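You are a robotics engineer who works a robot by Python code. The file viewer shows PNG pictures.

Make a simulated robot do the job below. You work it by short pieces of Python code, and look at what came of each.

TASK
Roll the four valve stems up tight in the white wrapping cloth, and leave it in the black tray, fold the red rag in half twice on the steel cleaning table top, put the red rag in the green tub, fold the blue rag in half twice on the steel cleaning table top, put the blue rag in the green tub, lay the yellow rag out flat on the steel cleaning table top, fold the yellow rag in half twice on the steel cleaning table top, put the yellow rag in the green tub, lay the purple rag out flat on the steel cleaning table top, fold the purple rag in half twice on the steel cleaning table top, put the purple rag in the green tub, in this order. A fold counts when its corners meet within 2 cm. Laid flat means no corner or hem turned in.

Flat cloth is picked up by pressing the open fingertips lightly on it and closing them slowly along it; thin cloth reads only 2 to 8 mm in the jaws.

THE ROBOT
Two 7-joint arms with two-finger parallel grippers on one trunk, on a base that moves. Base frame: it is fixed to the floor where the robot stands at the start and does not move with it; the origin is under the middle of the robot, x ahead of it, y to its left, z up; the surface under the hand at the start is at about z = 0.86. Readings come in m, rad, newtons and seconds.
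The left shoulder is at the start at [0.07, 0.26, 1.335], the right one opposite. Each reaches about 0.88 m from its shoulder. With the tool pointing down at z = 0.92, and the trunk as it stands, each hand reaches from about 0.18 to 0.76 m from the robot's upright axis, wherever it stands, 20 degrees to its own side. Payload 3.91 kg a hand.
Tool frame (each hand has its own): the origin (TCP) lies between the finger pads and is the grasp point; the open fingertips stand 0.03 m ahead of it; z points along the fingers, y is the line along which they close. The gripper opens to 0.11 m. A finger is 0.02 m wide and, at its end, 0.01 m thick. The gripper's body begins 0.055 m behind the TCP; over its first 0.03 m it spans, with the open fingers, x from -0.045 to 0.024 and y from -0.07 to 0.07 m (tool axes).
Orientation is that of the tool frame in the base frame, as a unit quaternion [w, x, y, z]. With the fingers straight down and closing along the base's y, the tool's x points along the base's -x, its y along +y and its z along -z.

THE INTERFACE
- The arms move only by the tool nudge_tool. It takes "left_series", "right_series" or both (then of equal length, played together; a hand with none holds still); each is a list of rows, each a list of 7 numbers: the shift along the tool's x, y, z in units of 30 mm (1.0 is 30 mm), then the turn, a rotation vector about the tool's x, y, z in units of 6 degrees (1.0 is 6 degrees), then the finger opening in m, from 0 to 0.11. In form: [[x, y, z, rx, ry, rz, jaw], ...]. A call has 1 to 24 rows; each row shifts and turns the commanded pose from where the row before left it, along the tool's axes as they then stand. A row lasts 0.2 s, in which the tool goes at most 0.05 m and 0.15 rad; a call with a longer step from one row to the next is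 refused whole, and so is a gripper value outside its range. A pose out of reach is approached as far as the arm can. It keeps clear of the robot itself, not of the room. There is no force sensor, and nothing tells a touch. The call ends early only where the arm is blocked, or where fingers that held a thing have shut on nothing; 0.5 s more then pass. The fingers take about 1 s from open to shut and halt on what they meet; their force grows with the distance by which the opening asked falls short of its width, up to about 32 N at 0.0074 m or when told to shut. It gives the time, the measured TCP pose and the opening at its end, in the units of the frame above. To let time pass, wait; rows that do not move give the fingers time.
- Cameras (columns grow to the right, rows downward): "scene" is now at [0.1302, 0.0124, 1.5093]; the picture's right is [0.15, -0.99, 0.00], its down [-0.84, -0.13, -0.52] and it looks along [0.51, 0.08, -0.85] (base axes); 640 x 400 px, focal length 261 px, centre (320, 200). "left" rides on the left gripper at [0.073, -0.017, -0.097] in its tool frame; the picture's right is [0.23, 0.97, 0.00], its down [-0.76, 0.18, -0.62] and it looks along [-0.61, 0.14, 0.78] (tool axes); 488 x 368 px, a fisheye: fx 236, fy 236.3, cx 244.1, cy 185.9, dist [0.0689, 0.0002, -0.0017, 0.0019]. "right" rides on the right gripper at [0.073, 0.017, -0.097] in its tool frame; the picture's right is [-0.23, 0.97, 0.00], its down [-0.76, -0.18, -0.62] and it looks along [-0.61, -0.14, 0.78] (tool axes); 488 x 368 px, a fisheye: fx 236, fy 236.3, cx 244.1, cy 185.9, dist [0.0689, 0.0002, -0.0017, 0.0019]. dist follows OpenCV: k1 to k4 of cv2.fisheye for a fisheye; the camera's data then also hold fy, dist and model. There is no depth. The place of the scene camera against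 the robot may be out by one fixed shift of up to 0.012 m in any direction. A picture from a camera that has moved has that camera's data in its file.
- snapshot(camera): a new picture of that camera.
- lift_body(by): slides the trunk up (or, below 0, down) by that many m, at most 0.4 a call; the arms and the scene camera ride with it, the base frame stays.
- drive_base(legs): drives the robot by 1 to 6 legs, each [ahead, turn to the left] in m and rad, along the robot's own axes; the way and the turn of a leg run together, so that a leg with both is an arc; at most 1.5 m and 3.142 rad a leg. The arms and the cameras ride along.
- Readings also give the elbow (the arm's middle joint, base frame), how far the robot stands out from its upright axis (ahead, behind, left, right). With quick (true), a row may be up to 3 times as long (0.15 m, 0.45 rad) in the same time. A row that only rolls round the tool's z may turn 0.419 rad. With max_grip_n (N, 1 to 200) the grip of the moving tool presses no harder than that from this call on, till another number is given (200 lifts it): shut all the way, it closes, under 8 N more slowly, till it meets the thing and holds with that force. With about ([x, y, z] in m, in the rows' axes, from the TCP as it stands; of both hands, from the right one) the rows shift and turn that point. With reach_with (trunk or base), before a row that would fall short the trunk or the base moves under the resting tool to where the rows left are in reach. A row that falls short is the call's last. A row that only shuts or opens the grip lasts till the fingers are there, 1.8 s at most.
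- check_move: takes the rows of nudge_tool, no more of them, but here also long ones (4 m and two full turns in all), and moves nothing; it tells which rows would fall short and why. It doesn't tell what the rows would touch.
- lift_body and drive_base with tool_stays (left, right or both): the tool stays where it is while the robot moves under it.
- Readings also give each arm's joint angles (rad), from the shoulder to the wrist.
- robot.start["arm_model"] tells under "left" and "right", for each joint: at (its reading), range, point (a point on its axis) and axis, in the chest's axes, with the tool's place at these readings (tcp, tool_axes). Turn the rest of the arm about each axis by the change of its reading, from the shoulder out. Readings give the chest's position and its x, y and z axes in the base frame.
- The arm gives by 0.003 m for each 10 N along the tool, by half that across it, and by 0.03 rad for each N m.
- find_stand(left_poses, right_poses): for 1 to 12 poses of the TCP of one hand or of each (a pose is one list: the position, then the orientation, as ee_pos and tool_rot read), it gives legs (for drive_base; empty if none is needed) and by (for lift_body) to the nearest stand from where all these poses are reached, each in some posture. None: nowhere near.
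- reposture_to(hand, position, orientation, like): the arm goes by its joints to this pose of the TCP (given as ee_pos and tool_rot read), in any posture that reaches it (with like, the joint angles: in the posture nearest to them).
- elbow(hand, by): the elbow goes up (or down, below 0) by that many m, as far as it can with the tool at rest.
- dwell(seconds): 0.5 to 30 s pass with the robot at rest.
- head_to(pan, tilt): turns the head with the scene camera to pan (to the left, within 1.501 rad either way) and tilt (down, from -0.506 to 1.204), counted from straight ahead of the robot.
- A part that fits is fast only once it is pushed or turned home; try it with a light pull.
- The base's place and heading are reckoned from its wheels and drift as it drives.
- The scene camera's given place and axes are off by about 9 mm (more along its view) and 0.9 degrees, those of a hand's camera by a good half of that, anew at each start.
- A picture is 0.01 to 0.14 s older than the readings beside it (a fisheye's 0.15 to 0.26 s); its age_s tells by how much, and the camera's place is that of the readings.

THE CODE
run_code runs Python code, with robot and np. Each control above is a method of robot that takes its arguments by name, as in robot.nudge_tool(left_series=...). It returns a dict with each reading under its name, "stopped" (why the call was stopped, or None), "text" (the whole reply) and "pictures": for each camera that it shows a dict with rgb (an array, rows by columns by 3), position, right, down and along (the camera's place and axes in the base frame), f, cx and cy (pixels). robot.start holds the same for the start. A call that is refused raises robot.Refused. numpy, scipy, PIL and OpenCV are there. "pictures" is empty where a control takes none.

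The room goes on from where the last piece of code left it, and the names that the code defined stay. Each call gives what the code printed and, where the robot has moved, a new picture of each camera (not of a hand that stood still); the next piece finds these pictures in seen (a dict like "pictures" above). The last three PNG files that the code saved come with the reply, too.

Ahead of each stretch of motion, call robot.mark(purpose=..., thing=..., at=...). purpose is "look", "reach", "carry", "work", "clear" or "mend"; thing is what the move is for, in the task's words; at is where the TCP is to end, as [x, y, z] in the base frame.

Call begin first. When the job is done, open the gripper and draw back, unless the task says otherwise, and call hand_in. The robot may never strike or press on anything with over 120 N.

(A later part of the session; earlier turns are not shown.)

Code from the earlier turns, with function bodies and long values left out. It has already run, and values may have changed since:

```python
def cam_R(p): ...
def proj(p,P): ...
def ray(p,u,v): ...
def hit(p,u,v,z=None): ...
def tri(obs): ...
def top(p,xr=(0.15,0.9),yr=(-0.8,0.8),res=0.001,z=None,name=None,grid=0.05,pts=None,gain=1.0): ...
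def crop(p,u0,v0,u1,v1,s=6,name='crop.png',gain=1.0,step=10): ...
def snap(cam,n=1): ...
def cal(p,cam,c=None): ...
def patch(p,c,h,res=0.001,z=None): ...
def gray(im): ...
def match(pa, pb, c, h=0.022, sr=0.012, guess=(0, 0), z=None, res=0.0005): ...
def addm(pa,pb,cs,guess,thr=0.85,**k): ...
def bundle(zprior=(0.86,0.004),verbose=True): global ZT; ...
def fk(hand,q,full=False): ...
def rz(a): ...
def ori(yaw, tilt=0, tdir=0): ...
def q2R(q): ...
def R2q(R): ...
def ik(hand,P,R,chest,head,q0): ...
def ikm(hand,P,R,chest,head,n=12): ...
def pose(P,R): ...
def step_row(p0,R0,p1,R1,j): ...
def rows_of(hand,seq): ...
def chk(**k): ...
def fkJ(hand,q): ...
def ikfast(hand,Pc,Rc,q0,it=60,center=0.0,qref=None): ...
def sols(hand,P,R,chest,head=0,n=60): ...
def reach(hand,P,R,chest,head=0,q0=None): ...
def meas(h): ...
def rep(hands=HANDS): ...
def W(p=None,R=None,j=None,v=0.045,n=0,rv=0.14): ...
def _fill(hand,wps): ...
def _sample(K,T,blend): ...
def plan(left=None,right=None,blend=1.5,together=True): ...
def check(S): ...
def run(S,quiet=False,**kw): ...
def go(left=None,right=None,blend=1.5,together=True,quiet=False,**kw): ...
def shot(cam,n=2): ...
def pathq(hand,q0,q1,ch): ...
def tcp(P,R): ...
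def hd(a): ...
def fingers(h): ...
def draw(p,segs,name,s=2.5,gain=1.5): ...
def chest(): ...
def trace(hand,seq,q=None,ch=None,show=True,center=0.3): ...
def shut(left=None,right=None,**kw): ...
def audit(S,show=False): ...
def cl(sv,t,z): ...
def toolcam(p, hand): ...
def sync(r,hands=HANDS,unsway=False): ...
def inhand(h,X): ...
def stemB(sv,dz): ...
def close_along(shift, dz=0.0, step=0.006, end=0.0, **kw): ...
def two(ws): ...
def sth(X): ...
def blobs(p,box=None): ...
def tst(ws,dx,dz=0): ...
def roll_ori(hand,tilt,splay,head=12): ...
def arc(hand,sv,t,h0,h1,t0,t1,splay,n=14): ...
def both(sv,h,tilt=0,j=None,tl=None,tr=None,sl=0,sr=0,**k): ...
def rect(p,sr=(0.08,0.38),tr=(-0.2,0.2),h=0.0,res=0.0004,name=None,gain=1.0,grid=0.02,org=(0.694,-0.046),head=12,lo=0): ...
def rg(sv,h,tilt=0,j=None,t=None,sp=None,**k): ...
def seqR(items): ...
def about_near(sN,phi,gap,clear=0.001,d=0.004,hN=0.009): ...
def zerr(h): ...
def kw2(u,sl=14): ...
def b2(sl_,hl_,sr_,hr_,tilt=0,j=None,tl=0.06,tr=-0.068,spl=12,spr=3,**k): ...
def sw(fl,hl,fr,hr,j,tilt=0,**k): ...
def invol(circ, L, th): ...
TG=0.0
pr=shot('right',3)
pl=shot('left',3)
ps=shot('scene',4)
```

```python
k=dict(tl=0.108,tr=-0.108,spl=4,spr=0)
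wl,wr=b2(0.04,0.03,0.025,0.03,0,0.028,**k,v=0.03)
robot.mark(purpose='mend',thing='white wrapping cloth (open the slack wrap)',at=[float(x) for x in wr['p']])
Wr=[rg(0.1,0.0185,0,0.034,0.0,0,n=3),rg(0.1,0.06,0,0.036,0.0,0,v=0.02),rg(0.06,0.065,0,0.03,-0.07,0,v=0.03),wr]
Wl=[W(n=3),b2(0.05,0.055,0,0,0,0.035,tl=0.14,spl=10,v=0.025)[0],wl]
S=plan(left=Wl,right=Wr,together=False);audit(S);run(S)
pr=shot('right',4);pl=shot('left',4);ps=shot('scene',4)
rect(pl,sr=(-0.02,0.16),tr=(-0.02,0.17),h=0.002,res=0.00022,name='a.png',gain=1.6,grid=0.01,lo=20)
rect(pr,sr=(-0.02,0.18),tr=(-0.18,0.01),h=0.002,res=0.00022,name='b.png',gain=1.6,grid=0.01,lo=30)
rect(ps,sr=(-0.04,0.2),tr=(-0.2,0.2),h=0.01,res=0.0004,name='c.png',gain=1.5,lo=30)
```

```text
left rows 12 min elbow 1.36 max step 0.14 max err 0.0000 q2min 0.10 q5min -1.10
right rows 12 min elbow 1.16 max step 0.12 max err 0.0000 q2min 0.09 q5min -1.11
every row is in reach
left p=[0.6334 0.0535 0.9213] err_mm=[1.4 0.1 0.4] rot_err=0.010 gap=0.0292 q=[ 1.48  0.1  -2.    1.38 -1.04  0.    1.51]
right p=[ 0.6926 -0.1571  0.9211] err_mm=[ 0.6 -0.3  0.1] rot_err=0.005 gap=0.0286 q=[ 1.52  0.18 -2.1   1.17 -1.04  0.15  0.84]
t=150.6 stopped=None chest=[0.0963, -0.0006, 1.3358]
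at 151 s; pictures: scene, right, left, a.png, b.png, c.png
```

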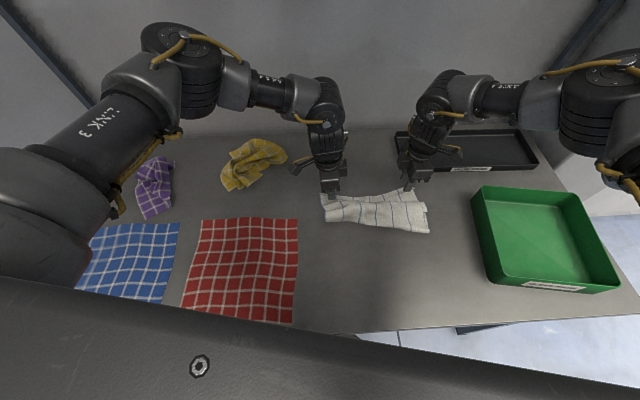

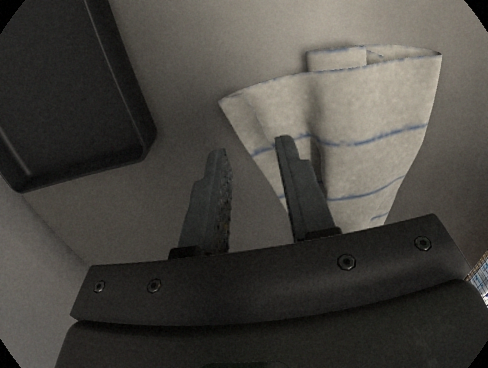

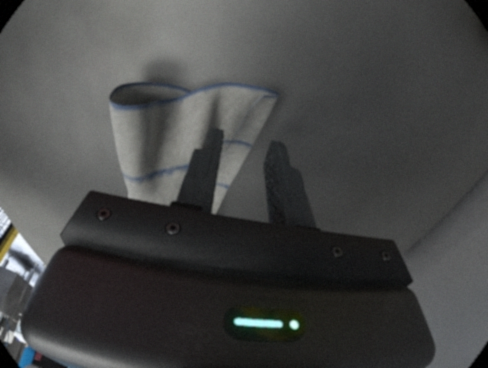

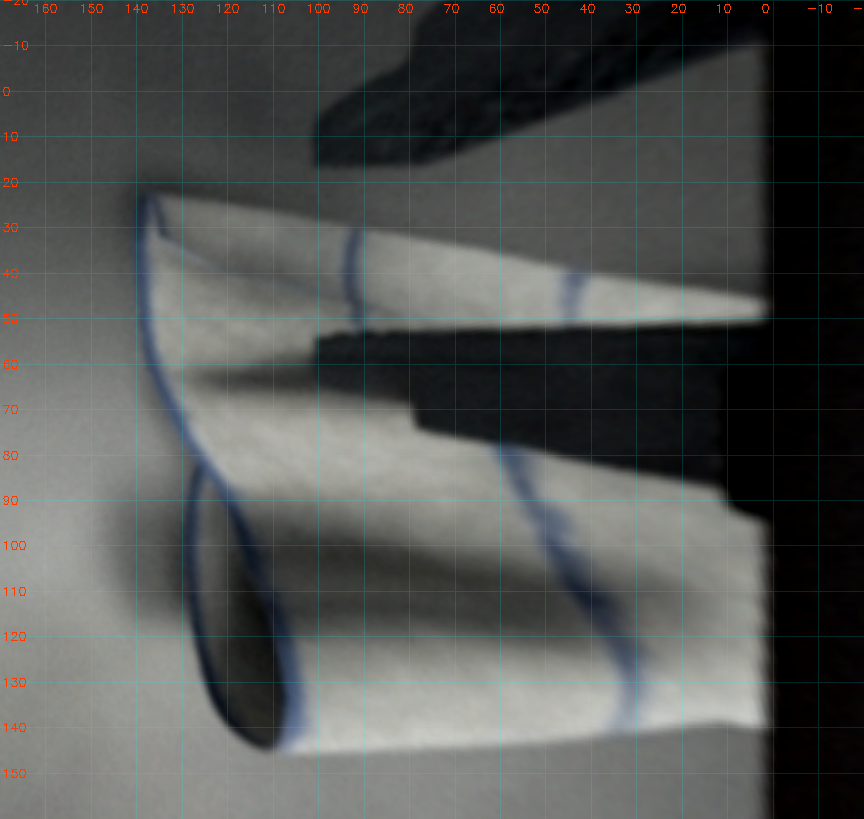

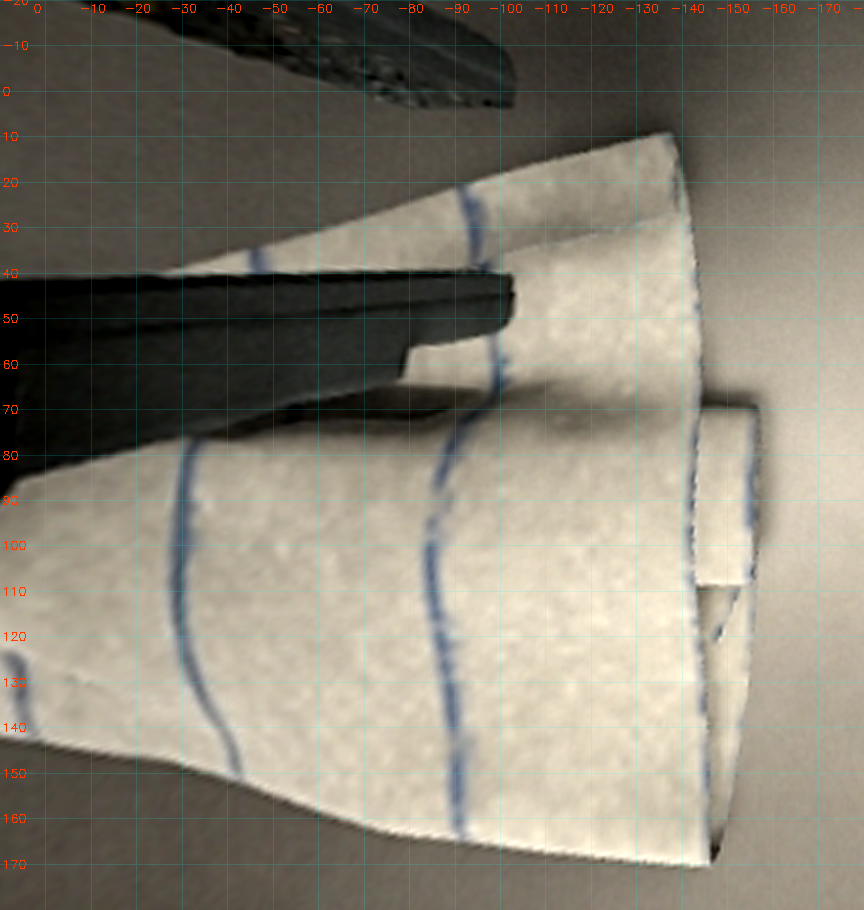

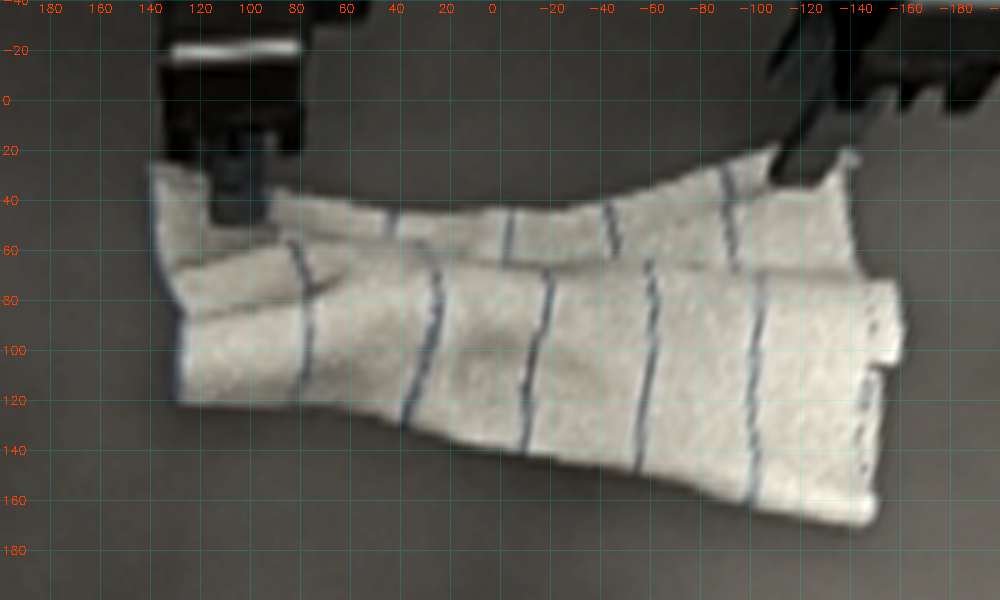

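```python
k=dict(tl=0.106,tr=-0.108,spl=3,spr=0)
ws=[b2(0.031,0.012,0.021,0.012,0,0.026,**k,v=0.015),b2(0.031,0.0,0.021,-0.0005,0,0.026,**k,v=0.006)]
go(**two(ws))
close_along({'left':-hd(12)*0.5,'right':-hd(12)*0.5},dz=0,step=0.006)
pr=shot('right',2);pl=shot('left',2)
crop(pl,150,40,350,220,4,'a.png',gain=1.5,step=20)
crop(pr,150,40,350,220,4,'b.png',gain=1.4,step=20)
```

```text
left p=[0.6426 0.0527 0.8916] err_mm=[ 1.3 -0.1  0.6] rot_err=0.010 gap=0.0262 q=[ 1.44  0.04 -2.07  1.25 -1.    0.04  1.46]
right p=[ 0.6959 -0.156   0.8917] err_mm=[-0.   0.   1.2] rot_err=0.005 gap=0.0255 q=[ 1.46  0.14 -2.13  1.08 -1.01  0.16  0.8 ]
t=151.9 stopped=None chest=[0.0961, -0.0003, 1.3348]
left p=[0.6372 0.0513 0.8916] err_mm=[ 2.2 -0.1  0.6] rot_err=0.007 gap=0.0078 q=[ 1.44  0.05 -2.06  1.28 -1.    0.02  1.48]
right p=[ 0.6901 -0.1571  0.8915] err_mm=[0.5 0.3 1. ] rot_err=0.002 gap=0.0017 q=[ 1.46  0.16 -2.12  1.12 -1.01  0.13  0.82]
t=153.1 stopped=None chest=[0.0961, -0.0006, 1.3347]
at 153 s; pictures: scene, right, left, a.png, b.png
```

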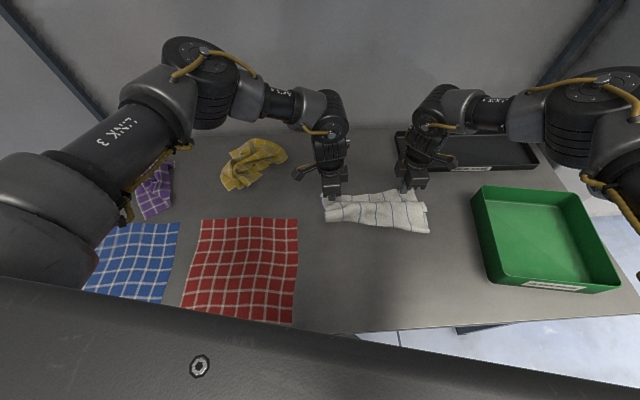

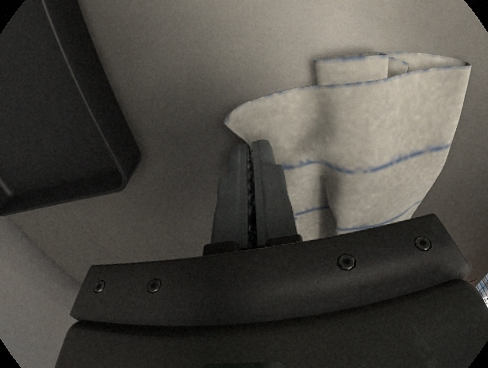

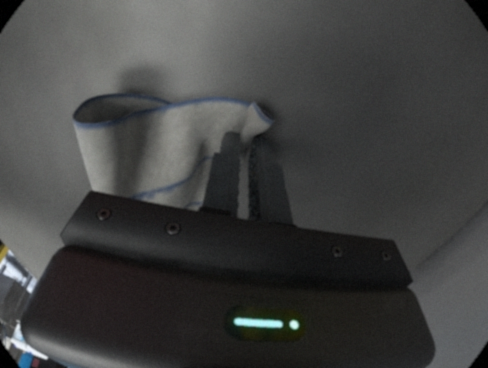

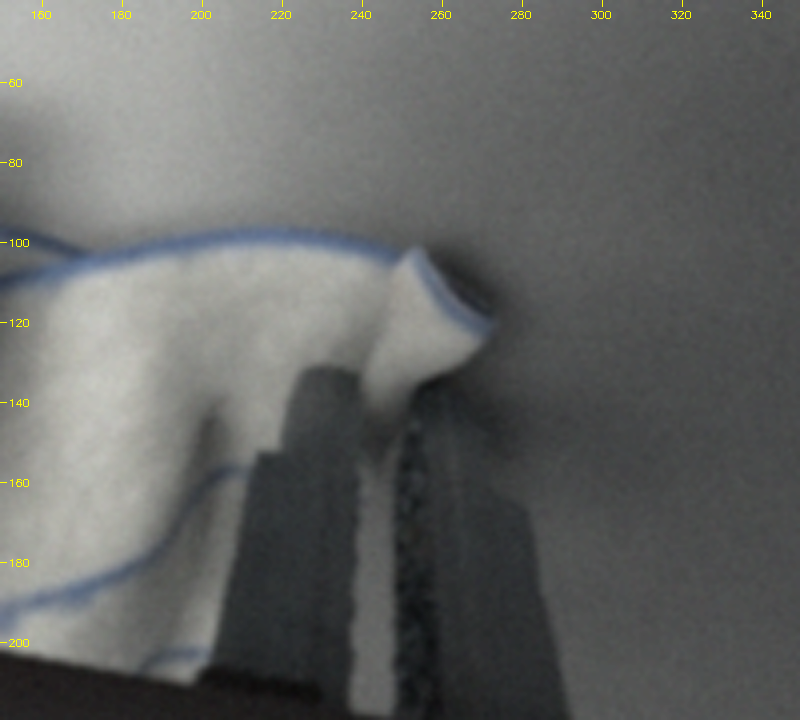

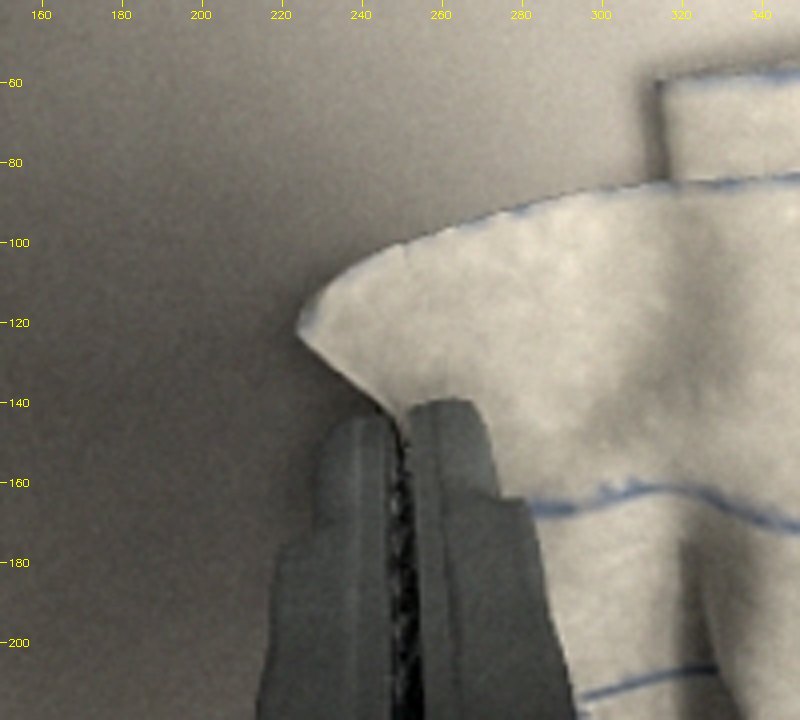

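```python
CL2=[(0.114,0.010,0.012),(0.095,0.030,0.014),(0.075,0.010,0.014)];CR2=[(0.138,0.009,0.010),(0.105,0.024,0.013),(0.09,0.009,0.013)]
ws=[]
for th,sl_,tilt in ((175,0.006,0),(150,0.012,-2),(120,0.012,-6),(95,0.012,-6),(70,0.010,-4),(45,0.006,-2),(25,0.002,0),(10,-0.002,0)):
    a=invol(CL2,0.155-sl_,th);b=invol(CR2,0.158-sl_,th);f=1-min(1,th/150)
    print(th,np.round(a,3),np.round(b,3))
    ws.append(b2(a[0],a[1],b[0],b[1],tilt,0.0,tl=0.106+0.008*f,tr=-0.108+0.008*f,spl=3,spr=0,v=0.02 if th>130 else 0.032))
ws.append(b2(0.280,0.010,0.297,0.010,0,0.0,tl=0.114,tr=-0.100,spl=3,spr=0,v=0.015))
S=plan(**two(ws));audit(S);run(S)
pr=shot('right',4);pl=shot('left',4);ps=shot('scene',4)
crop(pl,290,100,488,270,5,'a.png',gain=1.6,step=20)
crop(pr,0,100,200,290,5,'b.png',gain=1.4,step=20)
rect(ps,sr=(0.0,0.34),tr=(-0.2,0.2),h=0.01,res=0.0004,name='c.png',gain=1.5,lo=30)
```

```text
175 [0.013 0.051] [0.022 0.044]
150 [0.03  0.084] [0.039 0.078]
120 [0.065 0.118] [0.084 0.122]
95 [0.115 0.134] [0.137 0.139]
70 [0.17  0.128] [0.194 0.133]
45 [0.221 0.1  ] [0.247 0.104]
25 [0.253 0.062] [0.28  0.064]
10 [0.269 0.025] [0.296 0.027]
left rows 18 min elbow 1.26 max step 0.12 max err 0.0000 q2min -0.11 q5min -1.15
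right rows 18 min elbow 1.10 max step 0.15 max err 0.0000 q2min 0.18 q5min -1.12
every row is in reach
left p=[0.398  0.0094 0.9012] err_mm=[1.9 0.6 0.2] rot_err=0.009 gap=0.0071 q=[ 1.35 -0.07 -2.03  2.02 -1.21 -0.42  2.27]
right p=[ 0.4243 -0.2057  0.9008] err_mm=[ 0.  -0.1 -0.2] rot_err=0.003 gap=0.0017 q=[ 1.4   0.47 -2.12  2.24 -1.15 -0.5   1.49]
t=157.2 stopped=None chest=[0.0964, -0.0005, 1.3347]
at 157 s; pictures: scene, right, left, a.png, b.png, c.png
```

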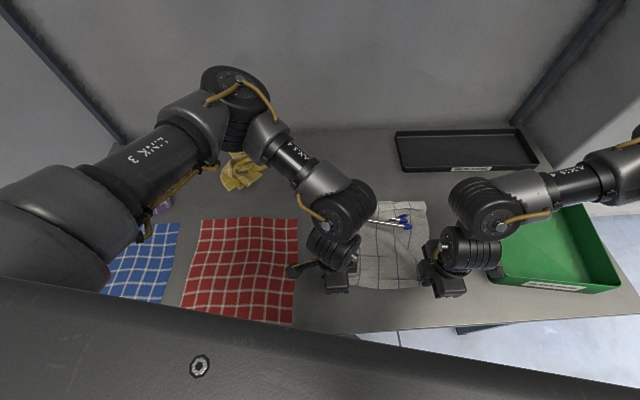

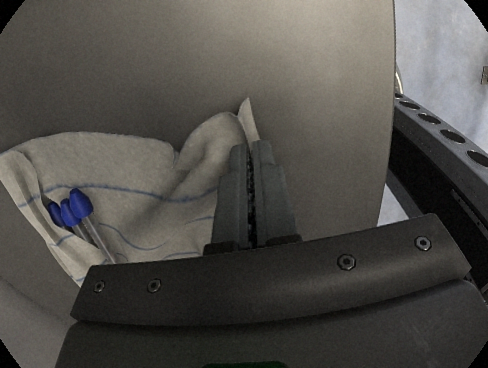

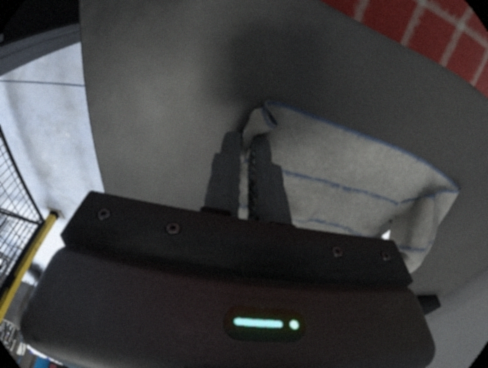

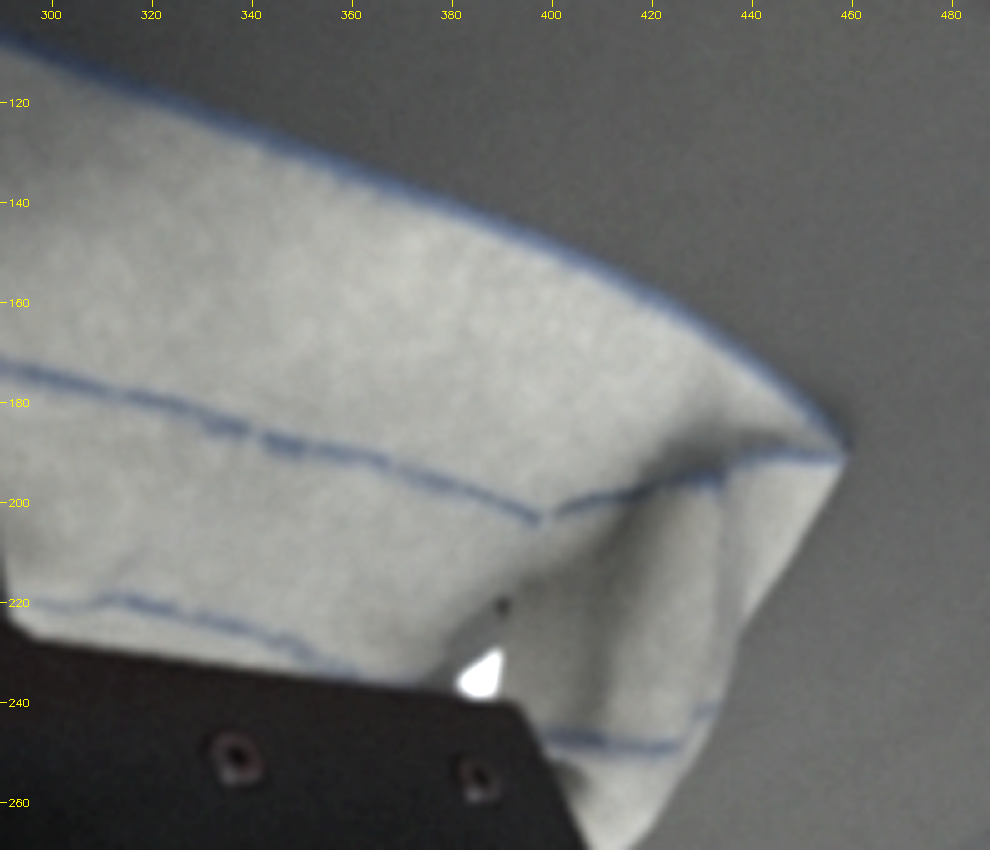

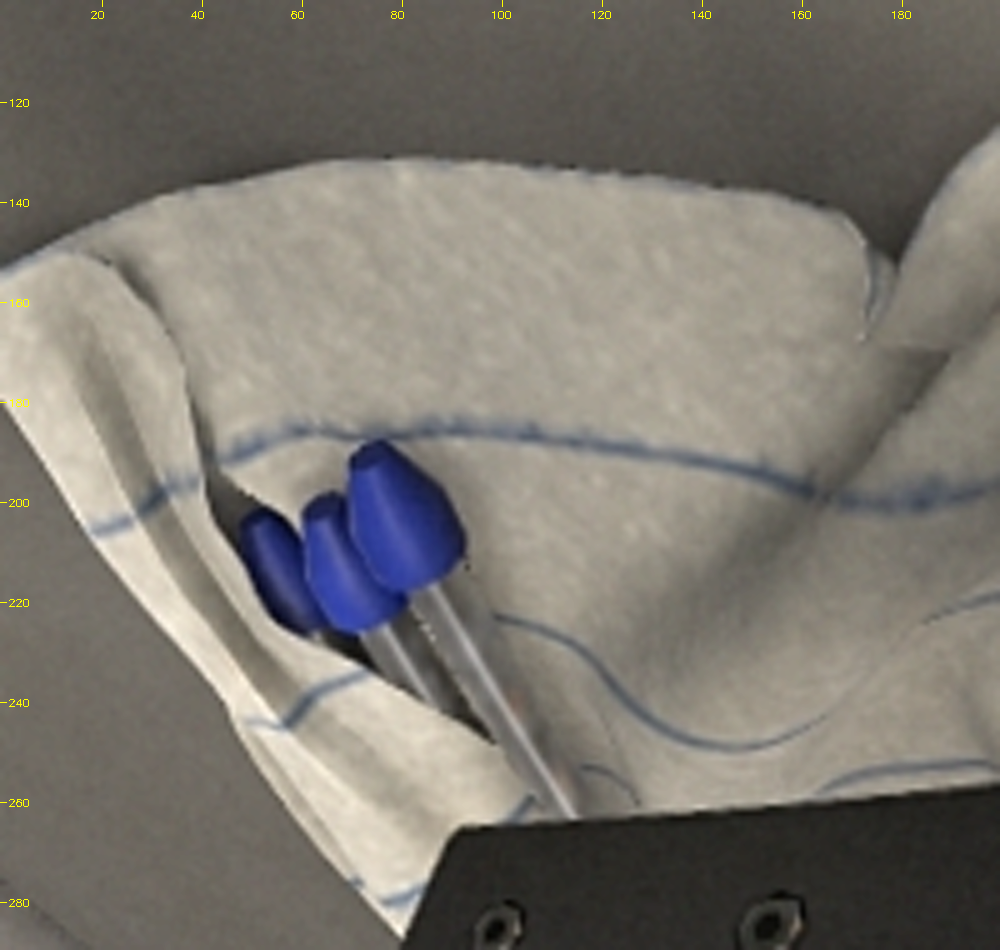

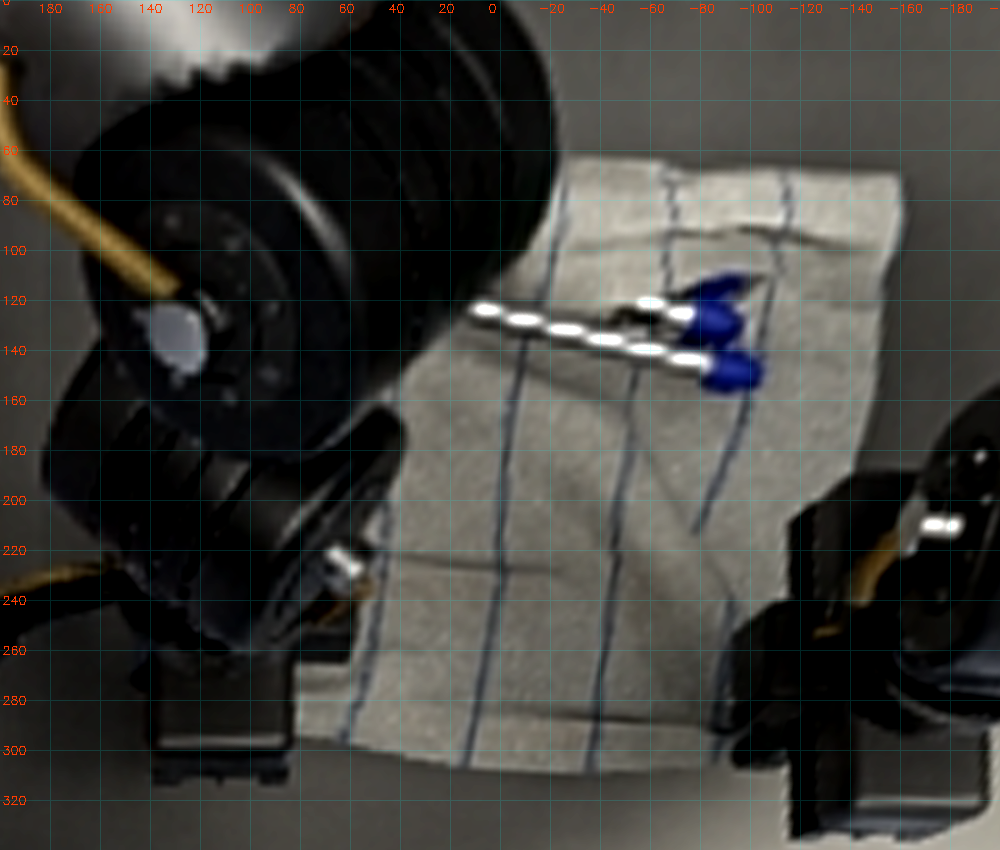

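```python
for spl in (3,10):
    ws=[b2(0.300,0.008,0.312,0.008,0,0.0,tl=0.108,tr=-0.108,spl=spl,spr=0,v=0.012),b2(0.322,0.006,0.328,0.006,0,0.0,tl=0.100,tr=-0.116,spl=spl,spr=0,v=0.012)]
    S=plan(**two(ws));audit(S);print(trace('left',S['left'],show=False)[-1].round(2),trace('right',S['right'],show=False)[-1].round(2))
rect(pr,sr=(0.05,0.34),tr=(-0.19,0.02),h=0.008,res=0.0003,name='b.png',gain=1.5,grid=0.02,lo=20)
```

```text
left rows 6 min elbow 2.02 max step 0.03 max err 0.0000 q2min -0.22 q5min -1.19
right rows 6 min elbow 2.24 max step 0.02 max err 0.0000 q2min 0.45 q5min -1.10
every row is in reach
[ 1.35 -0.22 -2.1   2.03 -1.19 -0.44  2.43  0.01  0.  ] [ 1.4   0.5  -2.22  2.31 -1.09 -0.59  1.5   0.01  0.  ]
left rows 6 min elbow 2.03 max step 0.07 max err 0.0000 q2min -0.13 q5min -1.15
right rows 6 min elbow 2.24 max step 0.02 max err 0.0000 q2min 0.45 q5min -1.10
every row is in reach
[ 1.31 -0.13 -2.08  2.1  -1.15 -0.59  2.38  0.01  0.  ] [ 1.4   0.5  -2.22  2.31 -1.09 -0.59  1.5   0.01  0.  ]
at 157 s; pictures: scene, b.png
```

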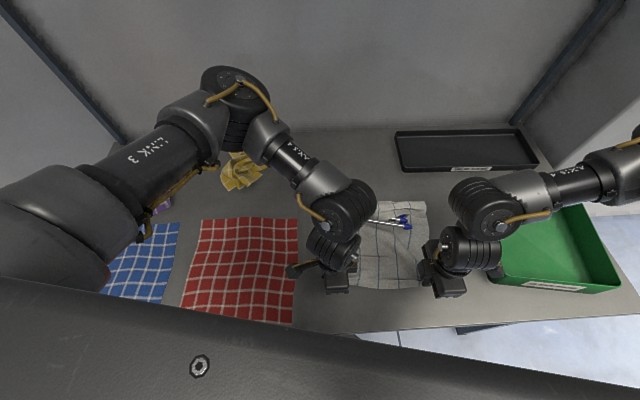

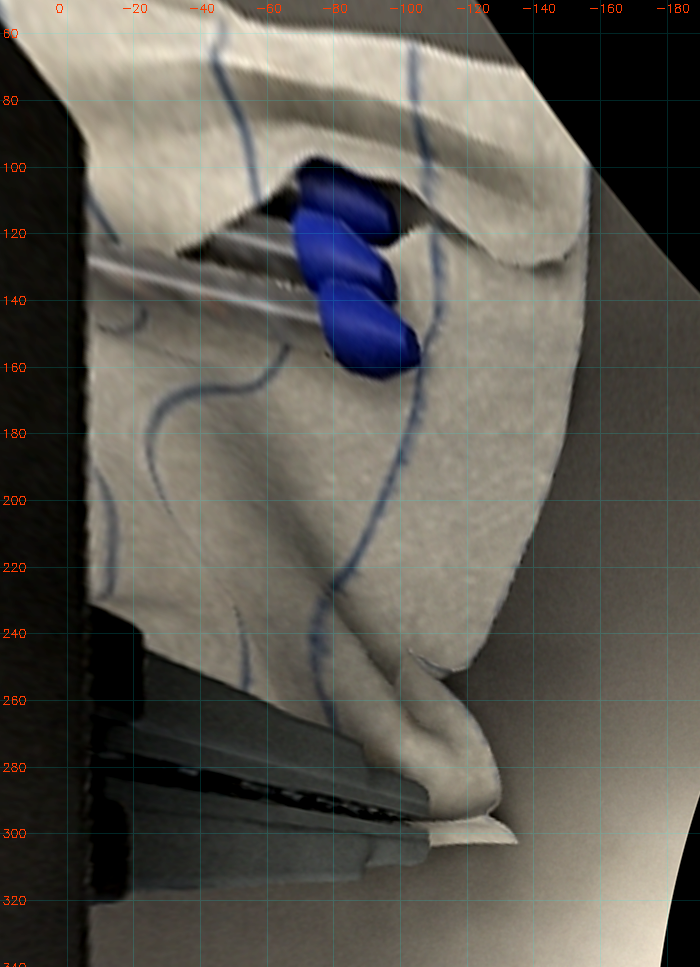

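```python
ws=[b2(0.300,0.008,0.315,0.008,0,0.0,tl=0.110,tr=-0.114,spl=5,spr=0,v=0.012),b2(0.322,0.006,0.334,0.006,0,0.0,tl=0.104,tr=-0.128,spl=6,spr=0,v=0.012)]
go(**two(ws))
pr=shot('right',4);pl=shot('left',4);ps=shot('scene',4)
rect(pr,sr=(0.05,0.37),tr=(-0.19,0.02),h=0.004,res=0.00035,name='b.png',gain=1.5,grid=0.02,lo=20)
rect(pl,sr=(0.05,0.37),tr=(-0.02,0.19),h=0.004,res=0.00035,name='a.png',gain=1.5,grid=0.02,lo=20)
rect(ps,sr=(0.0,0.38),tr=(-0.2,0.2),h=0.008,res=0.0004,name='c.png',gain=1.5,lo=30)
```

```text
left p=[ 0.3584 -0.0087  0.8974] err_mm=[ 1.6 -0.5  0.6] rot_err=0.004 gap=0.0071 q=[ 1.31 -0.15 -2.06  2.07 -1.22 -0.52  2.4 ]
right p=[ 0.3943 -0.2402  0.8973] err_mm=[0.4 0.4 0.3] rot_err=0.003 gap=0.0017 q=[ 1.36  0.57 -2.16  2.32 -1.14 -0.6   1.46]
t=158.9 stopped=None chest=[0.0966, -0.0004, 1.3357]
at 159 s; pictures: scene, right, left, b.png, a.png, c.png
```

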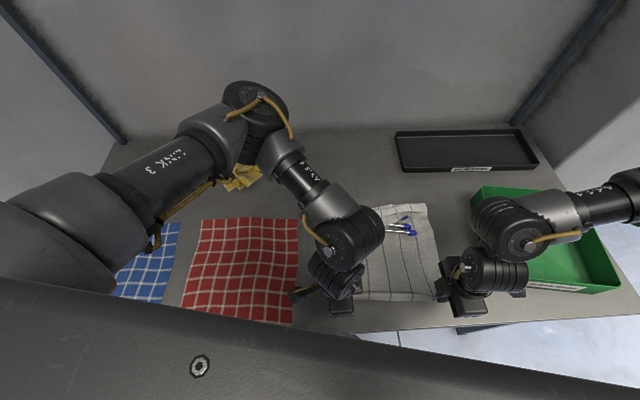

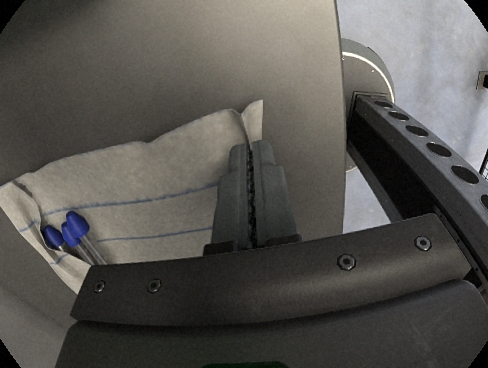

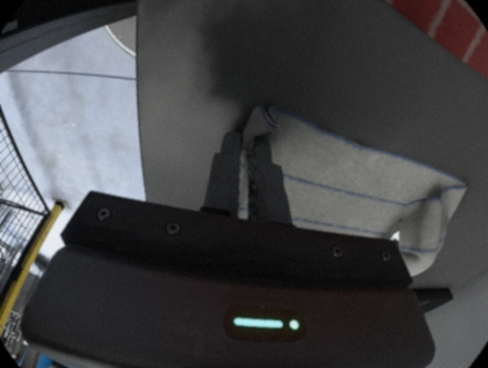

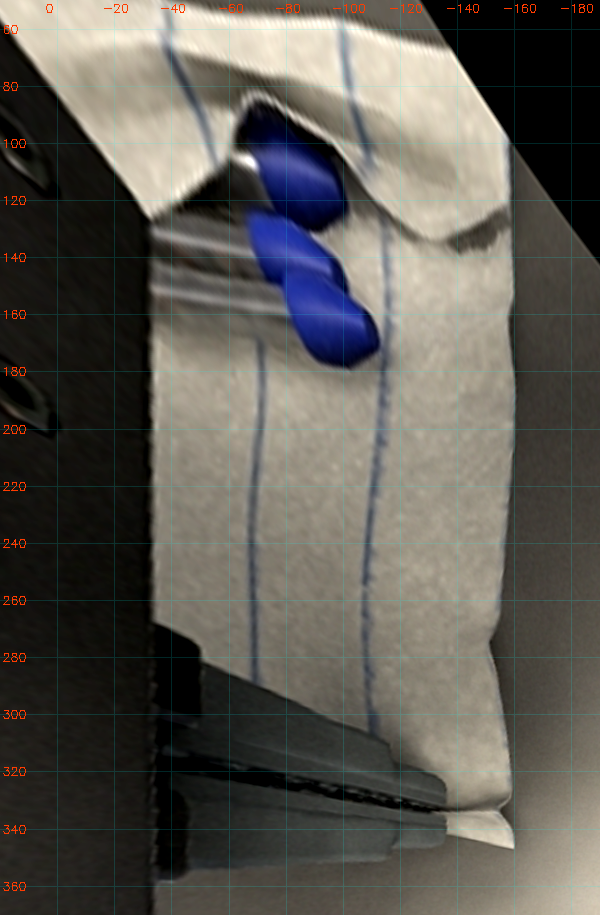

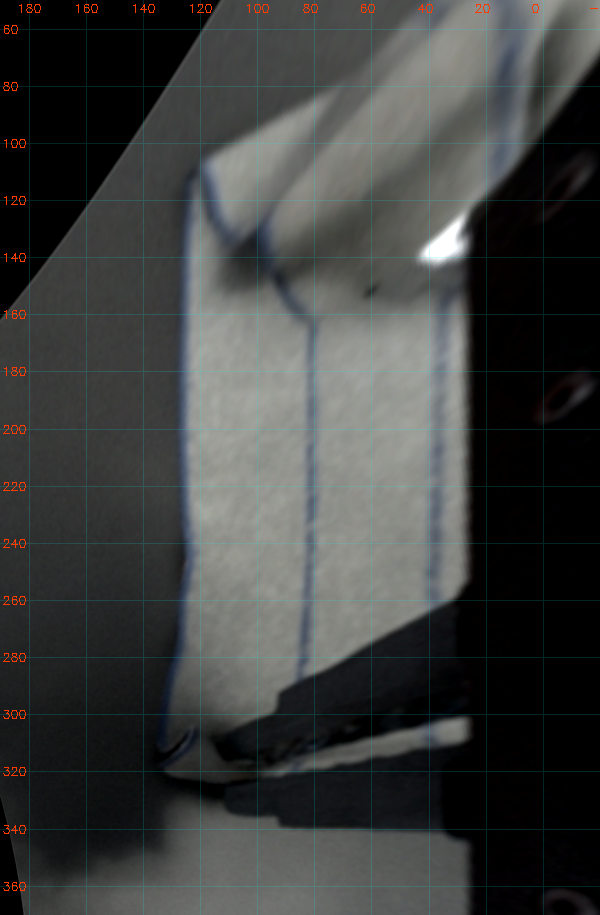

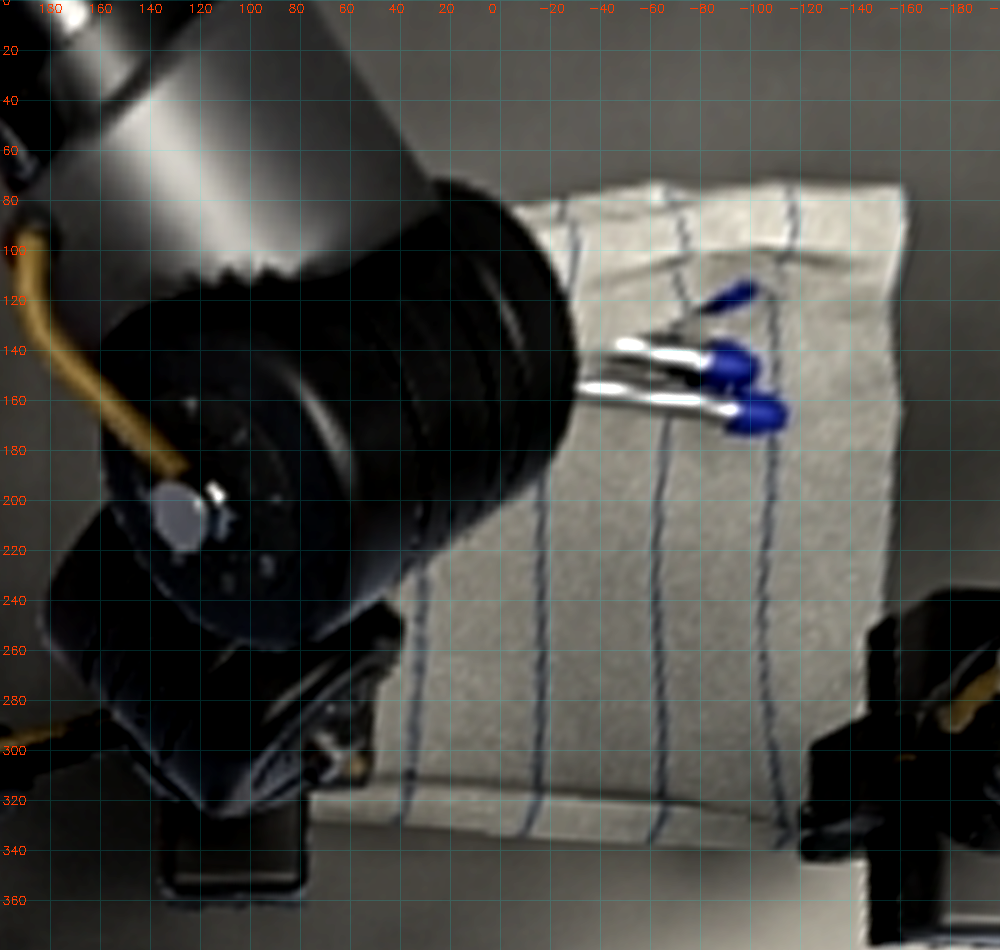

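```python
k=dict(tl=0.104,tr=-0.128,spl=4,spr=0)
ws=[b2(0.322,0.0,0.334,-0.0005,0,0.0,**k,v=0.005),b2(0.324,0.0,0.337,-0.0005,0,0.012,**k,n=2),b2(0.333,0.0,0.345,-0.0005,0,0.028,**k,n=3),b2(0.333,0.001,0.345,0.001,0,0.030,**k,n=1),
    b2(0.32,0.04,0.33,0.04,0,0.03,**k,v=0.025),b2(0.2,0.075,0.2,0.075,0,0.06,tl=0.115,tr=-0.09,spl=4,spr=0,v=0.04),b2(0.125,0.07,0.125,0.065,0,0.08,tl=0.12,tr=-0.07,spl=6,spr=0,v=0.03)]
S=plan(**two(ws),blend=1.0);audit(S);run(S)
pr=shot('right',4);pl=shot('left',4);ps=shot('scene',4)
crop(pl,130,40,370,240,4,'a.png',gain=1.6,step=20)
crop(pr,130,40,370,260,4,'b.png',gain=1.4,step=20)
rect(ps,sr=(0.0,0.38),tr=(-0.2,0.2),h=0.008,res=0.0004,name='c.png',gain=1.5,lo=30)
```

```text
left rows 17 min elbow 1.82 max step 0.11 max err 0.0000 q2min -0.23 q5min -1.20
right rows 17 min elbow 1.74 max step 0.12 max err 0.0000 q2min 0.29 q5min -1.10
every row is in reach
left p=[0.5482 0.0487 0.9606] err_mm=[ 2.1  0.2 -0.2] rot_err=0.005 gap=0.0802 q=[ 1.57  0.16 -1.98  1.81 -1.06 -0.13  1.83]
right p=[ 0.5862 -0.1411  0.9557] err_mm=[-0.1 -0.6 -0.3] rot_err=0.002 gap=0.0796 q=[ 1.57  0.3  -2.    1.74 -1.15 -0.07  1.21]
t=162.9 stopped=None chest=[0.0964, -0.0007, 1.3347]
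at 163 s; pictures: scene, right, left, a.png, b.png, c.png
```

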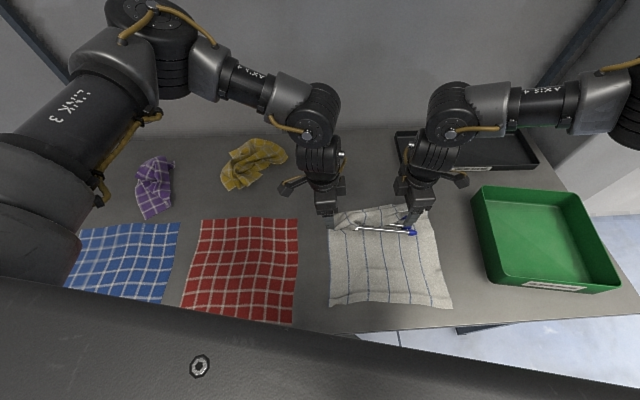

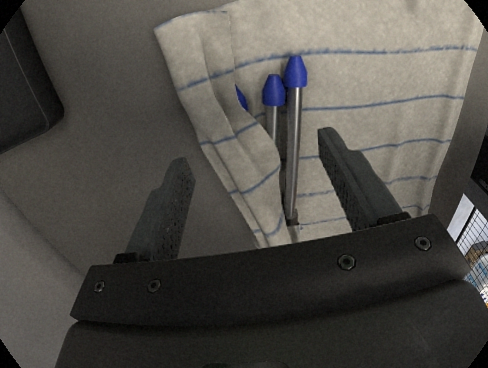

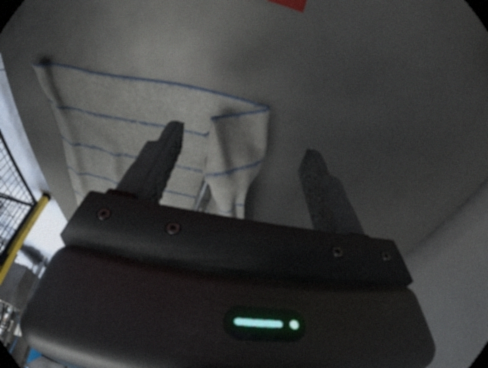

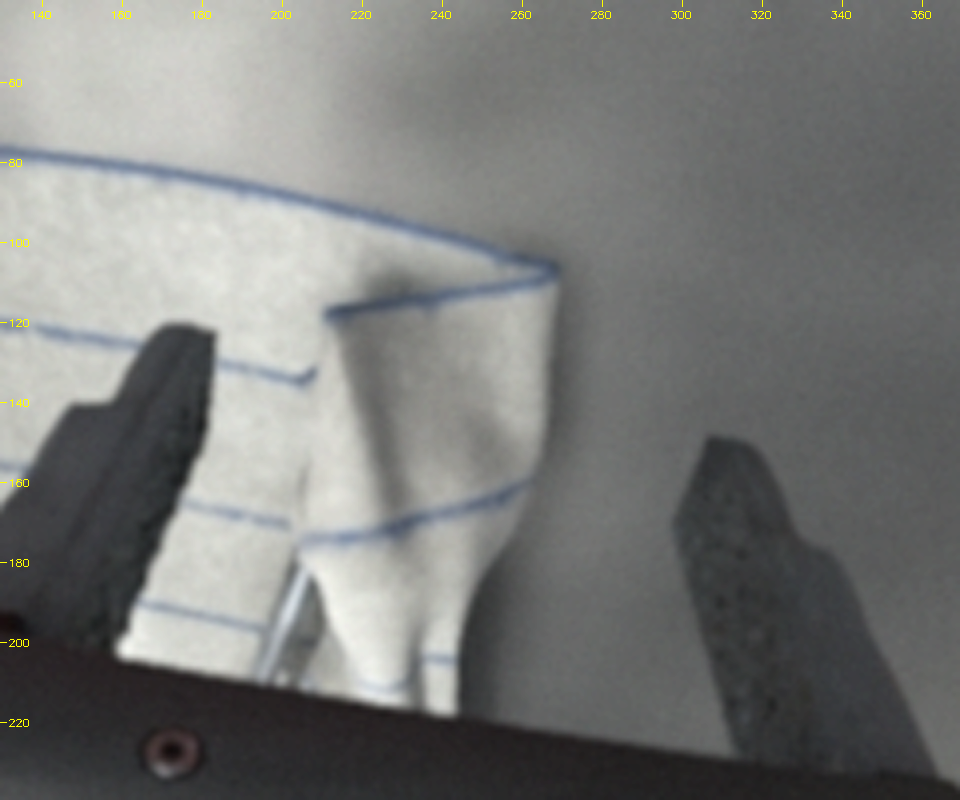

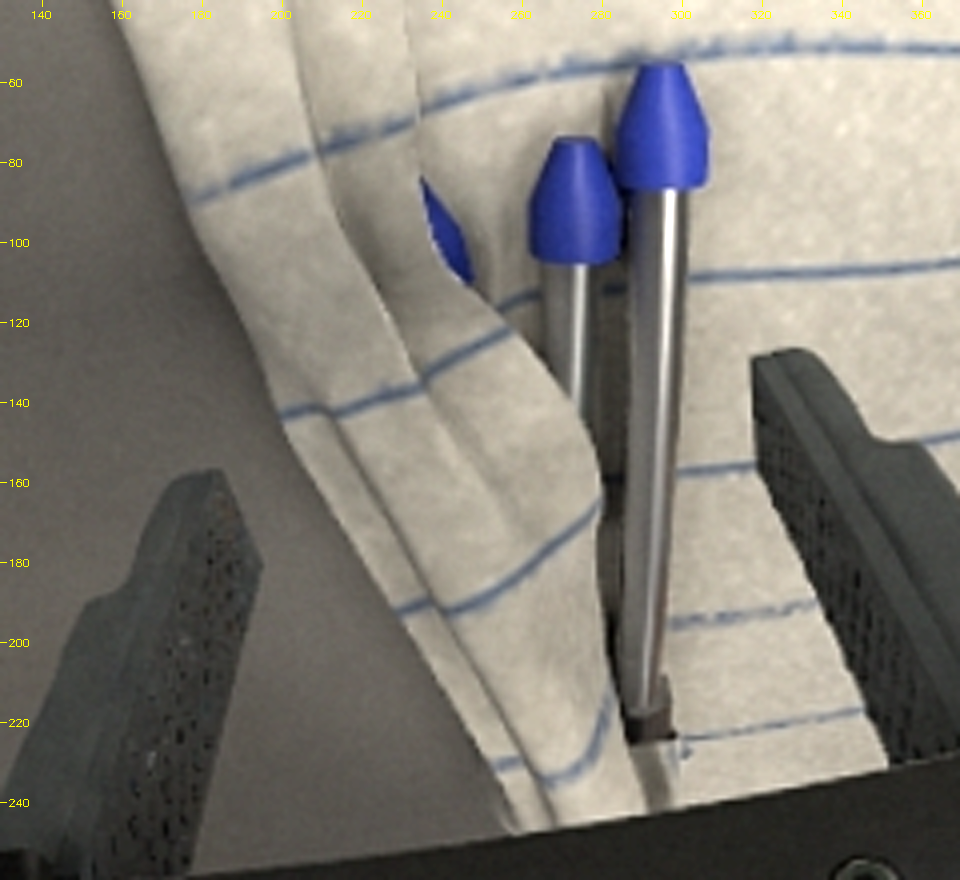

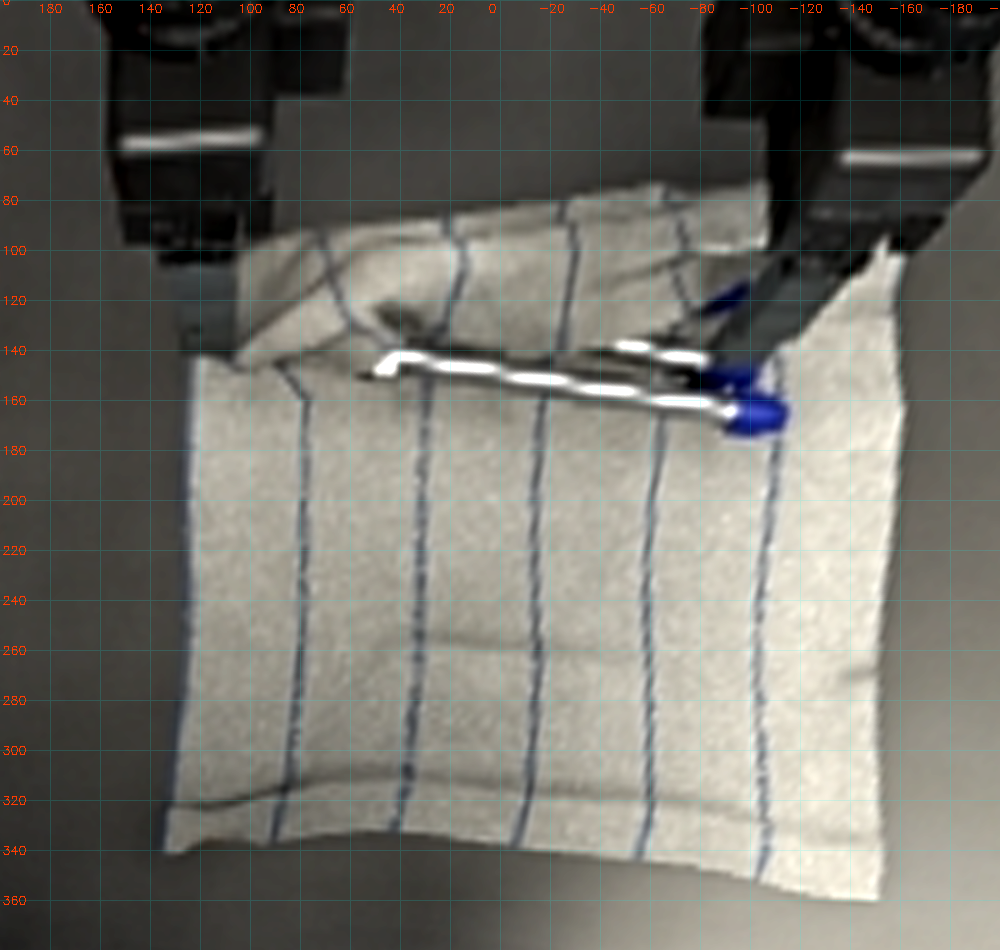

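```python
rect(pl,sr=(0.06,0.2),tr=(-0.02,0.16),h=0.01,res=0.0002,name='a.png',gain=1.7,grid=0.01,lo=20)
rect(pr,sr=(0.05,0.2),tr=(-0.17,0.09),h=0.01,res=0.00025,name='b.png',gain=1.5,grid=0.01,lo=20)
crop(ps,325,195,435,245,9,'c.png',gain=1.4,step=5)
print('right cam',np.round(sth(pr['position']),3),'left',np.round(sth(pl['position']),3))
```

```text
right cam [ 0.138 -0.144  0.186] left [0.139 0.208 0.195]
at 163 s; pictures: a.png, b.png, c.png
```

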